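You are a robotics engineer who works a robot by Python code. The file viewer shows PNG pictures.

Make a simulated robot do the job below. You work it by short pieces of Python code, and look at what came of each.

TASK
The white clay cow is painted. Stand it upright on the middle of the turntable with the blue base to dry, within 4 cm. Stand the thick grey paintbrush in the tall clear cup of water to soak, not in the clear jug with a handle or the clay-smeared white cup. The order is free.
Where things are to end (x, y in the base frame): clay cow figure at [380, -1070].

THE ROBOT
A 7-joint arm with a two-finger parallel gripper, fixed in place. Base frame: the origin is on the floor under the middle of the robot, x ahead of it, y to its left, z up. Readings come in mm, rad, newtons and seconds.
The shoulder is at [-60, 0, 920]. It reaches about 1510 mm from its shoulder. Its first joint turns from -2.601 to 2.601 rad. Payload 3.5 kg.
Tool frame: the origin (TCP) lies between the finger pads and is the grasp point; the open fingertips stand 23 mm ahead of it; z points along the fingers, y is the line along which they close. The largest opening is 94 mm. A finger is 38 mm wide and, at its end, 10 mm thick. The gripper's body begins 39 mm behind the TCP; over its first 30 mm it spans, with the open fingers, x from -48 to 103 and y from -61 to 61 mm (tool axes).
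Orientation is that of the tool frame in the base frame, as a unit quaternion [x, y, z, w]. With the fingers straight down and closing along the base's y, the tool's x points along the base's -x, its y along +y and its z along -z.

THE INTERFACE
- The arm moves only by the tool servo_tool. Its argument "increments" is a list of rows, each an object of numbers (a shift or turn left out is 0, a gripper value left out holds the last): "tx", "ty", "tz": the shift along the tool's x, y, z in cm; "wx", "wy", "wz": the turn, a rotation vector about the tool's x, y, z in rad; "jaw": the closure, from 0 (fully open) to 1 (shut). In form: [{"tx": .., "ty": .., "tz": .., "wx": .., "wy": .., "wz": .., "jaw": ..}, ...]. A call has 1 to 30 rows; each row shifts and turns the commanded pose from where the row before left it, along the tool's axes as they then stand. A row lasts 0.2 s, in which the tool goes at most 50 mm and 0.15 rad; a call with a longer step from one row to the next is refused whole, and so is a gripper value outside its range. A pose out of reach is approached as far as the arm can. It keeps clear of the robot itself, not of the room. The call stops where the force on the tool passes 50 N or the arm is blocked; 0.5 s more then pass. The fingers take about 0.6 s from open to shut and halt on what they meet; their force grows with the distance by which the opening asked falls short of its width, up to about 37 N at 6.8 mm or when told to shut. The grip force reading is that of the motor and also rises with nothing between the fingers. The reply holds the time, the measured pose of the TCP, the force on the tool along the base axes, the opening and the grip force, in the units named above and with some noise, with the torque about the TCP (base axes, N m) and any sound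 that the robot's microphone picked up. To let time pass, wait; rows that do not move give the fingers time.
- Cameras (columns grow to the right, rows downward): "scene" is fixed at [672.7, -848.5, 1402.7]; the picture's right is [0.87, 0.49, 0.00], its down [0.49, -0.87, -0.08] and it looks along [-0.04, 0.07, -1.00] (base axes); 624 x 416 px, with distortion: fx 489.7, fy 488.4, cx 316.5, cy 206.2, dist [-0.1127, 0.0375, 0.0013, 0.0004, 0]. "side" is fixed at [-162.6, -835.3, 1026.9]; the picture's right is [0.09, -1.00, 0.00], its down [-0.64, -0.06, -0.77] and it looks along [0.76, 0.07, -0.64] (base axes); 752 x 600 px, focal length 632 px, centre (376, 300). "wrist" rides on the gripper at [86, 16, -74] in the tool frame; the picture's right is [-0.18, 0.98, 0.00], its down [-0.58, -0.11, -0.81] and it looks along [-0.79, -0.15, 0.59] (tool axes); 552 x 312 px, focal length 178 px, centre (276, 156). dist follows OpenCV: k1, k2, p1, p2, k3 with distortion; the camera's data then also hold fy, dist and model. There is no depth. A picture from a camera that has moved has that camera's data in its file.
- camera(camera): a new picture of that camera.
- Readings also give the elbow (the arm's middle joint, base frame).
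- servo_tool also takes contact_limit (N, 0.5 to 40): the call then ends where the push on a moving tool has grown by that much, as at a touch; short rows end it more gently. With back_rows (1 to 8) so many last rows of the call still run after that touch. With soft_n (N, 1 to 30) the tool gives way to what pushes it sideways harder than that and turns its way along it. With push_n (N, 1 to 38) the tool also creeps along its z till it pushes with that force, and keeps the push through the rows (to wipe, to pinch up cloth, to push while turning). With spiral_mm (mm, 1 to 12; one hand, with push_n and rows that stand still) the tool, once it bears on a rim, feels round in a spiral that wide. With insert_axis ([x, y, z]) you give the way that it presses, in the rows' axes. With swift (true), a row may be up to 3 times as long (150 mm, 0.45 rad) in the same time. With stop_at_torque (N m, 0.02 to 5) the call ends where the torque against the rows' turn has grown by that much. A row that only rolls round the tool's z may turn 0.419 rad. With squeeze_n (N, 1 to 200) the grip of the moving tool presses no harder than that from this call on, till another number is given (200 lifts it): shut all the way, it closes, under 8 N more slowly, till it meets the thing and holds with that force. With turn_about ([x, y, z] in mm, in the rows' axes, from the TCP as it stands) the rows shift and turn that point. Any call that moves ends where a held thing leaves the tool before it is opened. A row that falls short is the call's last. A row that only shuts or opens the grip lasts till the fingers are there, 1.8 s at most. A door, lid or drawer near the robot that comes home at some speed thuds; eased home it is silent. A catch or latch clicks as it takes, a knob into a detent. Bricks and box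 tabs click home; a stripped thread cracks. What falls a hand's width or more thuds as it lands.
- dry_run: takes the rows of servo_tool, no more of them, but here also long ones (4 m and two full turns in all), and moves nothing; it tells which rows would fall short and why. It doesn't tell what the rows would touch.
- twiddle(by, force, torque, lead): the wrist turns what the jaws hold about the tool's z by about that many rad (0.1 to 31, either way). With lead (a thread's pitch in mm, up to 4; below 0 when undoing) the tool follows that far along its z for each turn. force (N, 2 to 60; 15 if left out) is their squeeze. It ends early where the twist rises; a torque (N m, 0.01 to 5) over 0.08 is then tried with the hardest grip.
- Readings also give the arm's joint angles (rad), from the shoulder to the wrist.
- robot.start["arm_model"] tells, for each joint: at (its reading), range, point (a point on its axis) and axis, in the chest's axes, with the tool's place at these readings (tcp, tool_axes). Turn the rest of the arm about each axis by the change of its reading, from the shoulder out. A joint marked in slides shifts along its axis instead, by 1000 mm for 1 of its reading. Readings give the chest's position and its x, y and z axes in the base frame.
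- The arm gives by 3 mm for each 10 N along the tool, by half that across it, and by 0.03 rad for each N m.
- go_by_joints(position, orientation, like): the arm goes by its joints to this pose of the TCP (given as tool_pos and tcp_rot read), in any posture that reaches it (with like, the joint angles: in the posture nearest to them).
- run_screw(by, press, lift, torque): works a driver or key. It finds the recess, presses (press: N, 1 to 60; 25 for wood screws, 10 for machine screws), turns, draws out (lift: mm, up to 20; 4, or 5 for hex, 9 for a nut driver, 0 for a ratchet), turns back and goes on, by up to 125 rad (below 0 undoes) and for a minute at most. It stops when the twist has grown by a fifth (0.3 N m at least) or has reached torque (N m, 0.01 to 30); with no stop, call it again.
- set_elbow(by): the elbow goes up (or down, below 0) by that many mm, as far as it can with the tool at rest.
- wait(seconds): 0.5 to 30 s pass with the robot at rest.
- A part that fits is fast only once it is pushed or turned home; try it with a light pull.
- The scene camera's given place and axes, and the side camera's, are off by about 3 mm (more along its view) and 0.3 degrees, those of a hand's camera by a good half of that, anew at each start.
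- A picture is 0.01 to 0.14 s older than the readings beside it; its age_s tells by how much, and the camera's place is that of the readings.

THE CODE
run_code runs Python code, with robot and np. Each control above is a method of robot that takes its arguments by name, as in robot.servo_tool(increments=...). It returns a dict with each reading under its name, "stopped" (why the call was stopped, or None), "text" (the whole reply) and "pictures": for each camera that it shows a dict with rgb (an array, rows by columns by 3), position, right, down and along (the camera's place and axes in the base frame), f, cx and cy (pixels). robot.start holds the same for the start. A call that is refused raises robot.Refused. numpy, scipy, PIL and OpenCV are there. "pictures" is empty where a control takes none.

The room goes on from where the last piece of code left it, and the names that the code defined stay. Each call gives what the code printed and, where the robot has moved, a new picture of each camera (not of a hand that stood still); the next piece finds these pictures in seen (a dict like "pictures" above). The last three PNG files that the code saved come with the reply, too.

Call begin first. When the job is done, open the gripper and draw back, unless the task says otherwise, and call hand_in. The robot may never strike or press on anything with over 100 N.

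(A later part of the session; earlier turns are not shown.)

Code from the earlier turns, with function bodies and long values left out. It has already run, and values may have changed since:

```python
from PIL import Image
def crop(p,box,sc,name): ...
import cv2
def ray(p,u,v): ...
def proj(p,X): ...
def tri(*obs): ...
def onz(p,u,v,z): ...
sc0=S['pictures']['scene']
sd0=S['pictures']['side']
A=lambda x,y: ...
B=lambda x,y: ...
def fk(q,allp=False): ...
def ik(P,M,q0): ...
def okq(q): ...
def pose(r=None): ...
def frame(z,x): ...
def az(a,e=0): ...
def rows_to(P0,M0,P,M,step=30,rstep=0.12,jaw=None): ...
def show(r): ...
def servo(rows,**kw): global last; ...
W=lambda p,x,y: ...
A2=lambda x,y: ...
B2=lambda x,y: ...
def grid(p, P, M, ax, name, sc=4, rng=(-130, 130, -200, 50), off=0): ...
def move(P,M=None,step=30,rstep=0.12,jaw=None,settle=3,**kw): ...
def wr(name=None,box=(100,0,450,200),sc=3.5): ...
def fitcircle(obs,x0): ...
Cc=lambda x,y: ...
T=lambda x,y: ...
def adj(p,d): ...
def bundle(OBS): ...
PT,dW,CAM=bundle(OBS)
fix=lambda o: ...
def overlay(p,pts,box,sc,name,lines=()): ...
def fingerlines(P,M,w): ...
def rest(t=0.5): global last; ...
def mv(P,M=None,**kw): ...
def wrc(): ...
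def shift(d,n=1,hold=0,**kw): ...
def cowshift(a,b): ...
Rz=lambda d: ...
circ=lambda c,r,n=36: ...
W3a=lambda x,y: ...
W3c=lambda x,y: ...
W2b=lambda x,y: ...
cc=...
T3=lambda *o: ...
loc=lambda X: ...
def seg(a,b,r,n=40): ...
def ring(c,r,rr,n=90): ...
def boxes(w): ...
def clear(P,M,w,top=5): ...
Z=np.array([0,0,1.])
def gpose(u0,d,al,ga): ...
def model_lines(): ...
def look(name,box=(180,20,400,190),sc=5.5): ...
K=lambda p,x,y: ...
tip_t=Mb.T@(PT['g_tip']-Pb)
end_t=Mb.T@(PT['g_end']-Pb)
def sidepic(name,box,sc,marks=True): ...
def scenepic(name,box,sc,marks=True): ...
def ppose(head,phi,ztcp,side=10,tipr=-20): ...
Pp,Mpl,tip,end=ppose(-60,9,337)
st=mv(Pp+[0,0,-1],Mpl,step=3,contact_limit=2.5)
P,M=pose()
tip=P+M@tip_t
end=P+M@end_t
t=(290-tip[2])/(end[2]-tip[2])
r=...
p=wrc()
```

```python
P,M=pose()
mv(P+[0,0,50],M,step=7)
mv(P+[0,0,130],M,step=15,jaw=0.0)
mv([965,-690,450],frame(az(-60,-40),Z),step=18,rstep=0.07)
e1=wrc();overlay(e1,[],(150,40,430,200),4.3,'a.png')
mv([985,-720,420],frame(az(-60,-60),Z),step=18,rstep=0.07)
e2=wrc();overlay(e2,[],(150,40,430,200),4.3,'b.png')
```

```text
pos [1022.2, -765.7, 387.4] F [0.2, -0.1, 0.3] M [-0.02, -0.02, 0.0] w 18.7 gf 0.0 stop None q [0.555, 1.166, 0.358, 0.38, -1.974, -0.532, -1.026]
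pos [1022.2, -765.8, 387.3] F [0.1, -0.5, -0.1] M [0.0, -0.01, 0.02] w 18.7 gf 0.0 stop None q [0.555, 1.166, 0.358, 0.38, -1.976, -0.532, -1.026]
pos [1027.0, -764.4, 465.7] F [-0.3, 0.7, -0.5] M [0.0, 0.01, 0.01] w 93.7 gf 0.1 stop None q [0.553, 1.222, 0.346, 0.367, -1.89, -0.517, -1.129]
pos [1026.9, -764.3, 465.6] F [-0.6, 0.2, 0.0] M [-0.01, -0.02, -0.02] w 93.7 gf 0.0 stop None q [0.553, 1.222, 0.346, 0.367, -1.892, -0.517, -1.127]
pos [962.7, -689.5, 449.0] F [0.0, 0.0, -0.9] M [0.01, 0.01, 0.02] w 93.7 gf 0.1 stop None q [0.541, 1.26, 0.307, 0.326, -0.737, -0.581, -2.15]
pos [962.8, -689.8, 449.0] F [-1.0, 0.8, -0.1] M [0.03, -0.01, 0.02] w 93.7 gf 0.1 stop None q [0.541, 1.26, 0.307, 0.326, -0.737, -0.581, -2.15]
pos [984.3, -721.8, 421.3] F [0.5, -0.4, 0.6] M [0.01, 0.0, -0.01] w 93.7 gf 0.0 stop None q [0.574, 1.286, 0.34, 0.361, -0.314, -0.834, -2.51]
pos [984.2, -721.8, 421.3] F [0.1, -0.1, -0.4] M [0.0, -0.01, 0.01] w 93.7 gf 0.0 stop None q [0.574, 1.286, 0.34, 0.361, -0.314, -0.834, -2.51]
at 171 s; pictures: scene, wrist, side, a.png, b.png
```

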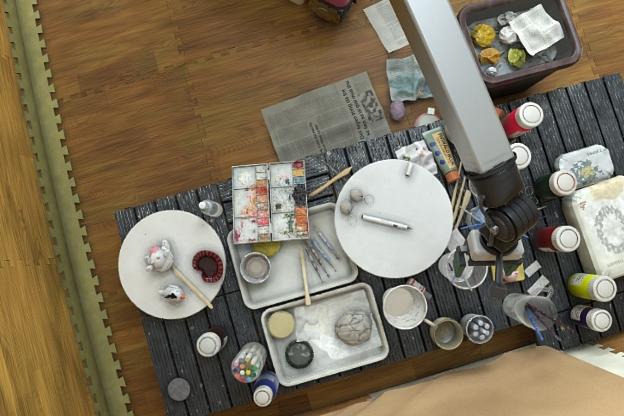

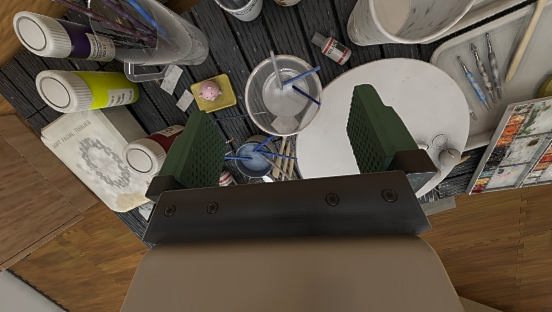

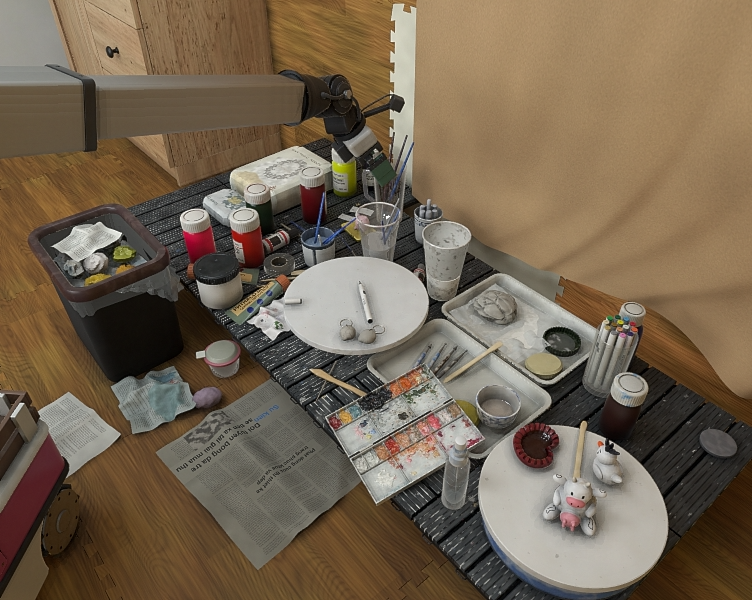

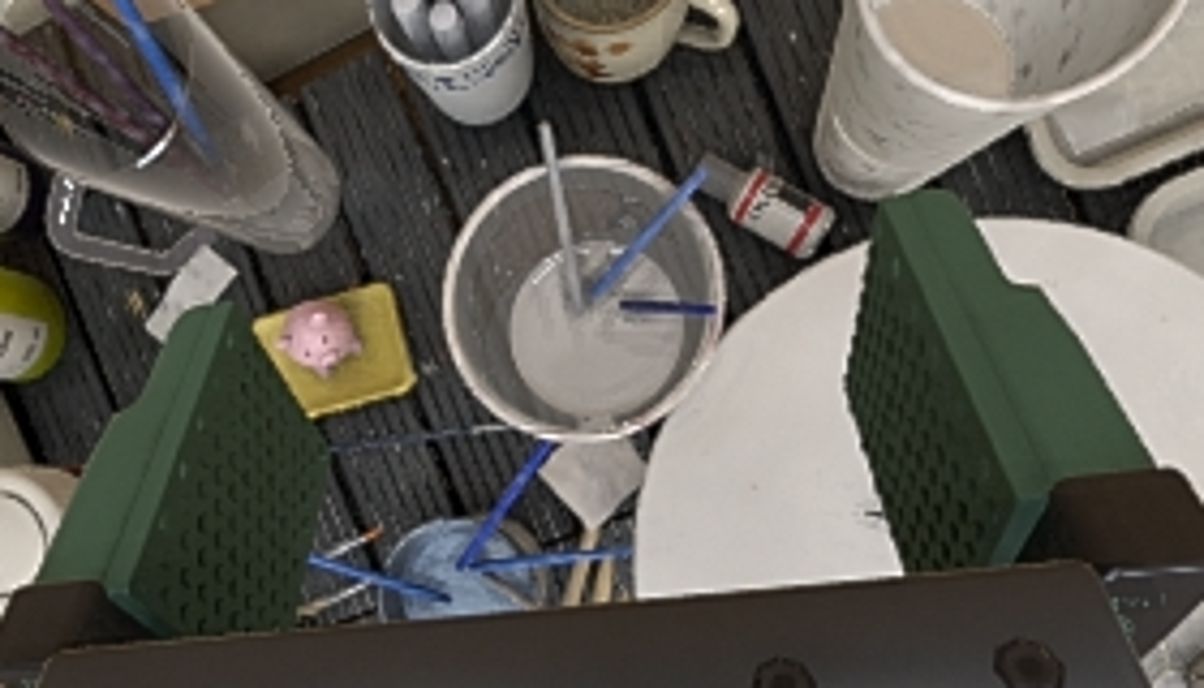

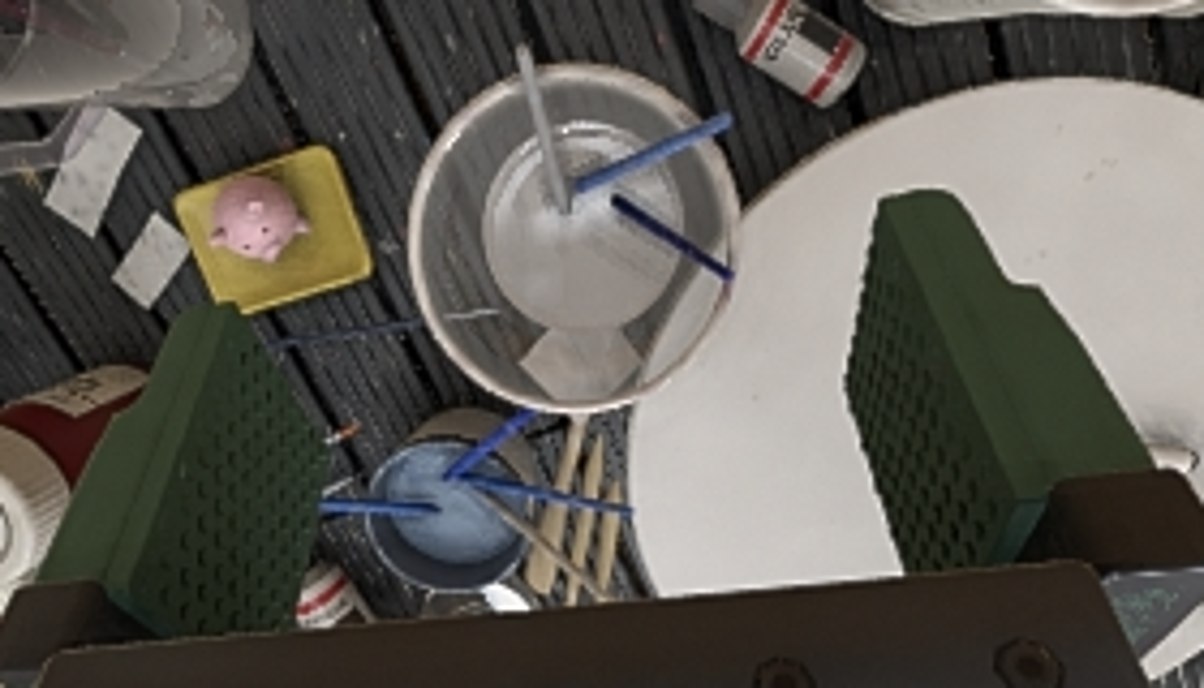

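```python
E=lambda p,x,y:(p,150+x/4.3-.5,40+y/4.3-.5)
top,e=tri(E(e1,544,124),E(e2,522,46));low,e_=tri(E(e1,582,313),E(e2,567,212));print(top,e,low,e_)
dv=(low-top)/np.linalg.norm(low-top);print('tip',top+174.5*dv,'lean',np.degrees(np.arccos(-dv[2])))
mv([850,-540,560],frame(az(-60,-80),Z),step=30)
mv([640,-200,650],frame([0,0,-1],az(270)),step=40)
rest(3)
s2=robot.camera(camera='scene')['pictures']['scene'];d2=robot.camera(camera='side')['pictures']['side']
def diff(a,b,name,sc):
    g=lambda p:cv2.GaussianBlur(p['rgb'].astype('f'),(0,0),0.8)
    A_,B_=g(a),g(b);B_*=A_.mean()/B_.mean();d=np.abs(A_-B_).max(2)
    im=(b['rgb']*0.6).astype('uint8');im[d>22]=[255,0,0]
    Image.fromarray(im).resize((int(im.shape[1]*sc),int(im.shape[0]*sc))).save(name)
diff(sc0,s2,'a.png',2);diff(sd0,d2,'b.png',1.6)
crop(d2,(290,150,440,280),6.5,'c.png')
s2c=dict(CAM[id(sc0)]);d2c=dict(CAM[id(sd0)])
e1_,_=tri((s2c,105+432/7-.5,195+403/7-.5),(d2c,470+400/4.5-.5,400+350/4.5-.5));e2_,_=tri((s2c,105+310/7-.5,195+512/7-.5),(d2c,470+590/4.5-.5,400+417/4.5-.5))
print('ears',e1_,e2_,'mid',(e1_+e2_)/2,'off',np.linalg.norm(((e1_+e2_)/2)[:2]-[380,-1070]))
```

```text
[1024.5 -776.6  309.4] [0.0, 0.0] [1003.8 -737.3  213.9] [0.1, 0.1]
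tip [ 990.2 -711.5  151.2] lean 24.930386295604002
pos [851.0, -539.0, 560.8] F [0.3, -0.8, 0.5] M [0.02, -0.03, -0.01] w 93.7 gf 0.0 stop None q [0.52, 1.391, 0.246, 0.265, -0.094, -1.25, -2.592]
pos [851.0, -539.2, 560.7] F [0.2, -0.7, -0.1] M [0.0, -0.01, 0.0] w 93.7 gf 0.1 stop None q [0.52, 1.391, 0.246, 0.265, -0.093, -1.25, -2.594]
pos [638.6, -201.0, 649.0] F [0.2, 0.0, 0.0] M [0.0, 0.03, -0.01] w 93.7 gf 0.1 stop None q [0.283, 1.436, 0.087, 0.105, 0.009, -1.429, -1.854]
pos [638.4, -201.1, 649.1] F [0.7, 0.3, -0.6] M [-0.02, -0.02, 0.0] w 93.7 gf 0.1 stop None q [0.283, 1.436, 0.087, 0.105, 0.009, -1.429, -1.854]
pos [638.5, -201.1, 649.1] F [0.3, 0.8, -0.2] M [-0.01, 0.02, -0.04] w 93.7 gf 0.1 stop None q [0.283, 1.436, 0.087, 0.105, 0.009, -1.429, -1.854]
ears [  372.5 -1042.7   267.2] [  354.  -1096.3   266.4] mid [  363.3 -1069.5   266.8] off 16.74275033607786
at 180 s; pictures: scene, wrist, side, a.png, b.png, c.png
```

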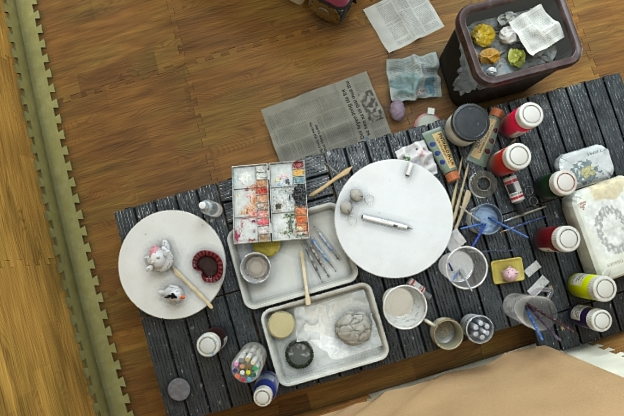

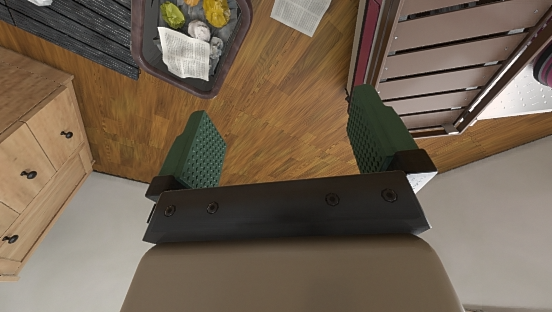

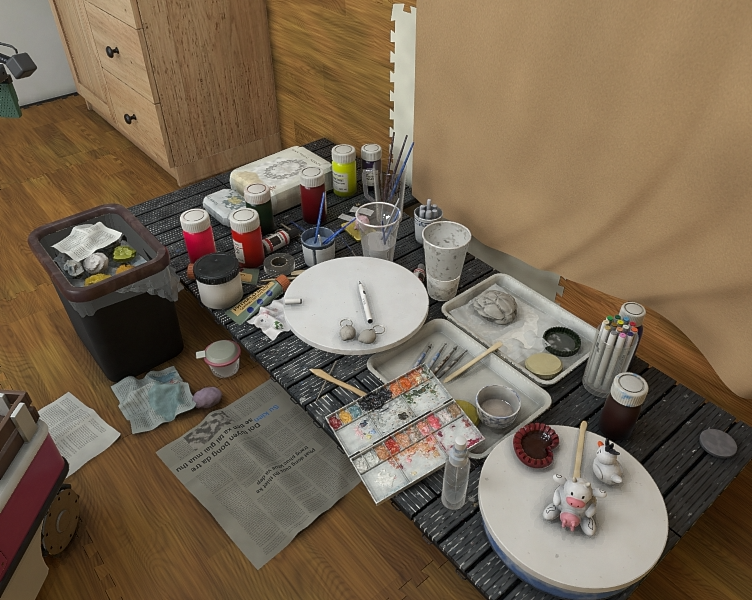

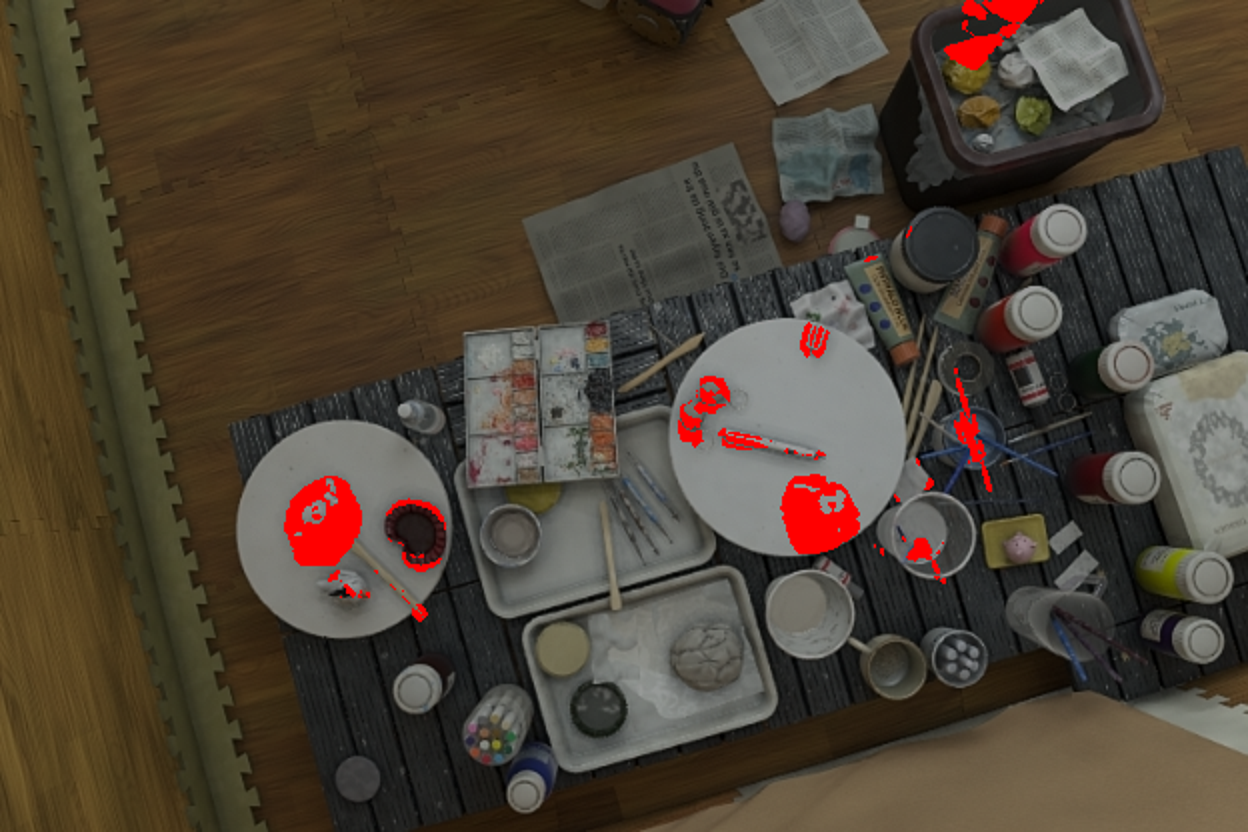

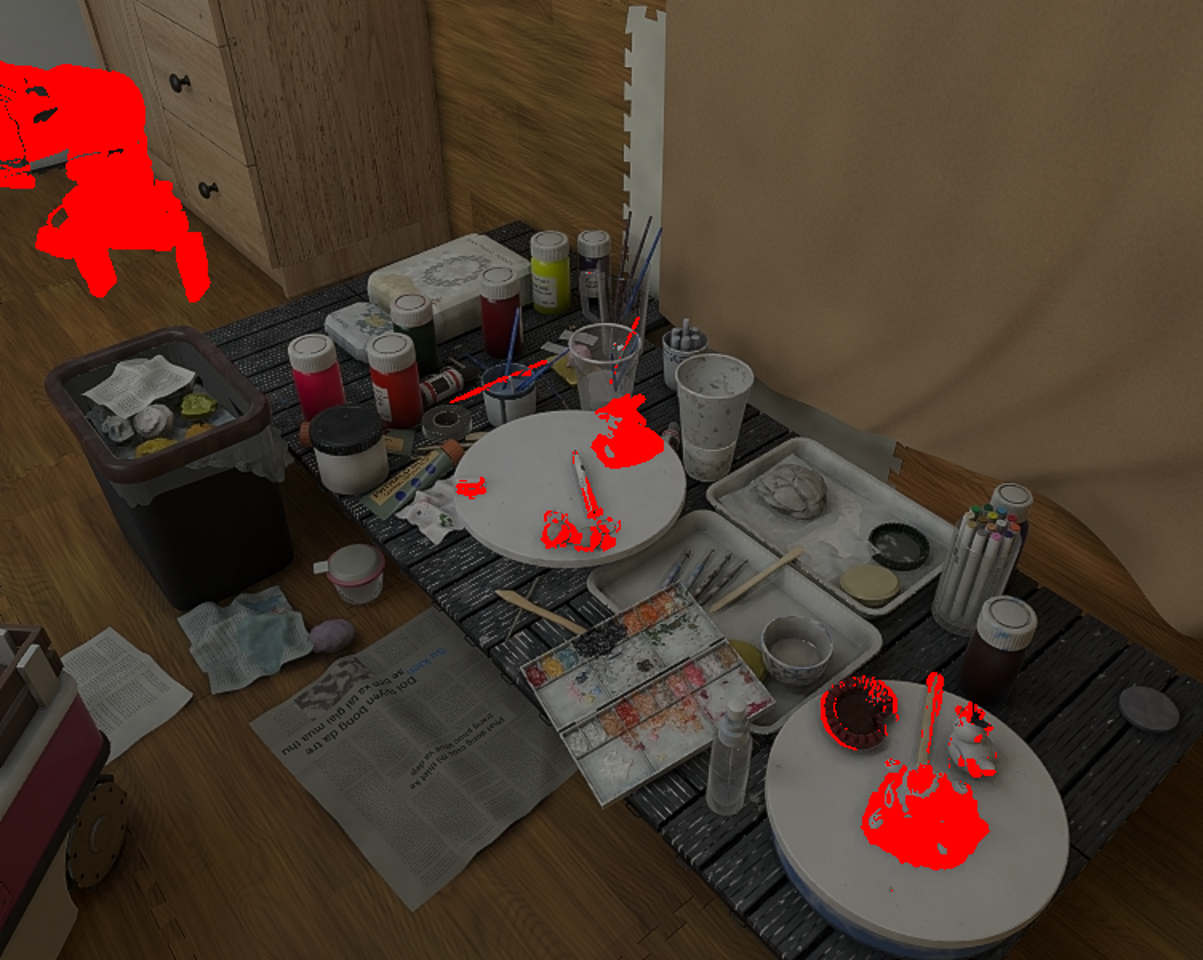

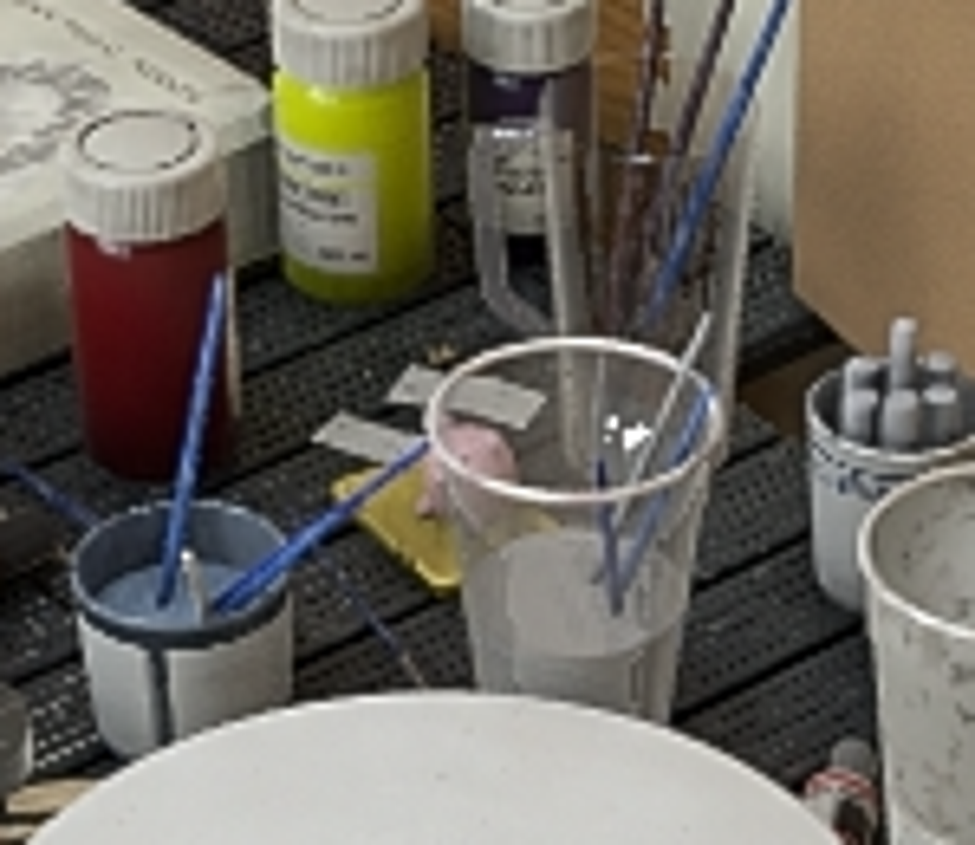

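Request:
hand_in()

```text
Handed in.
```

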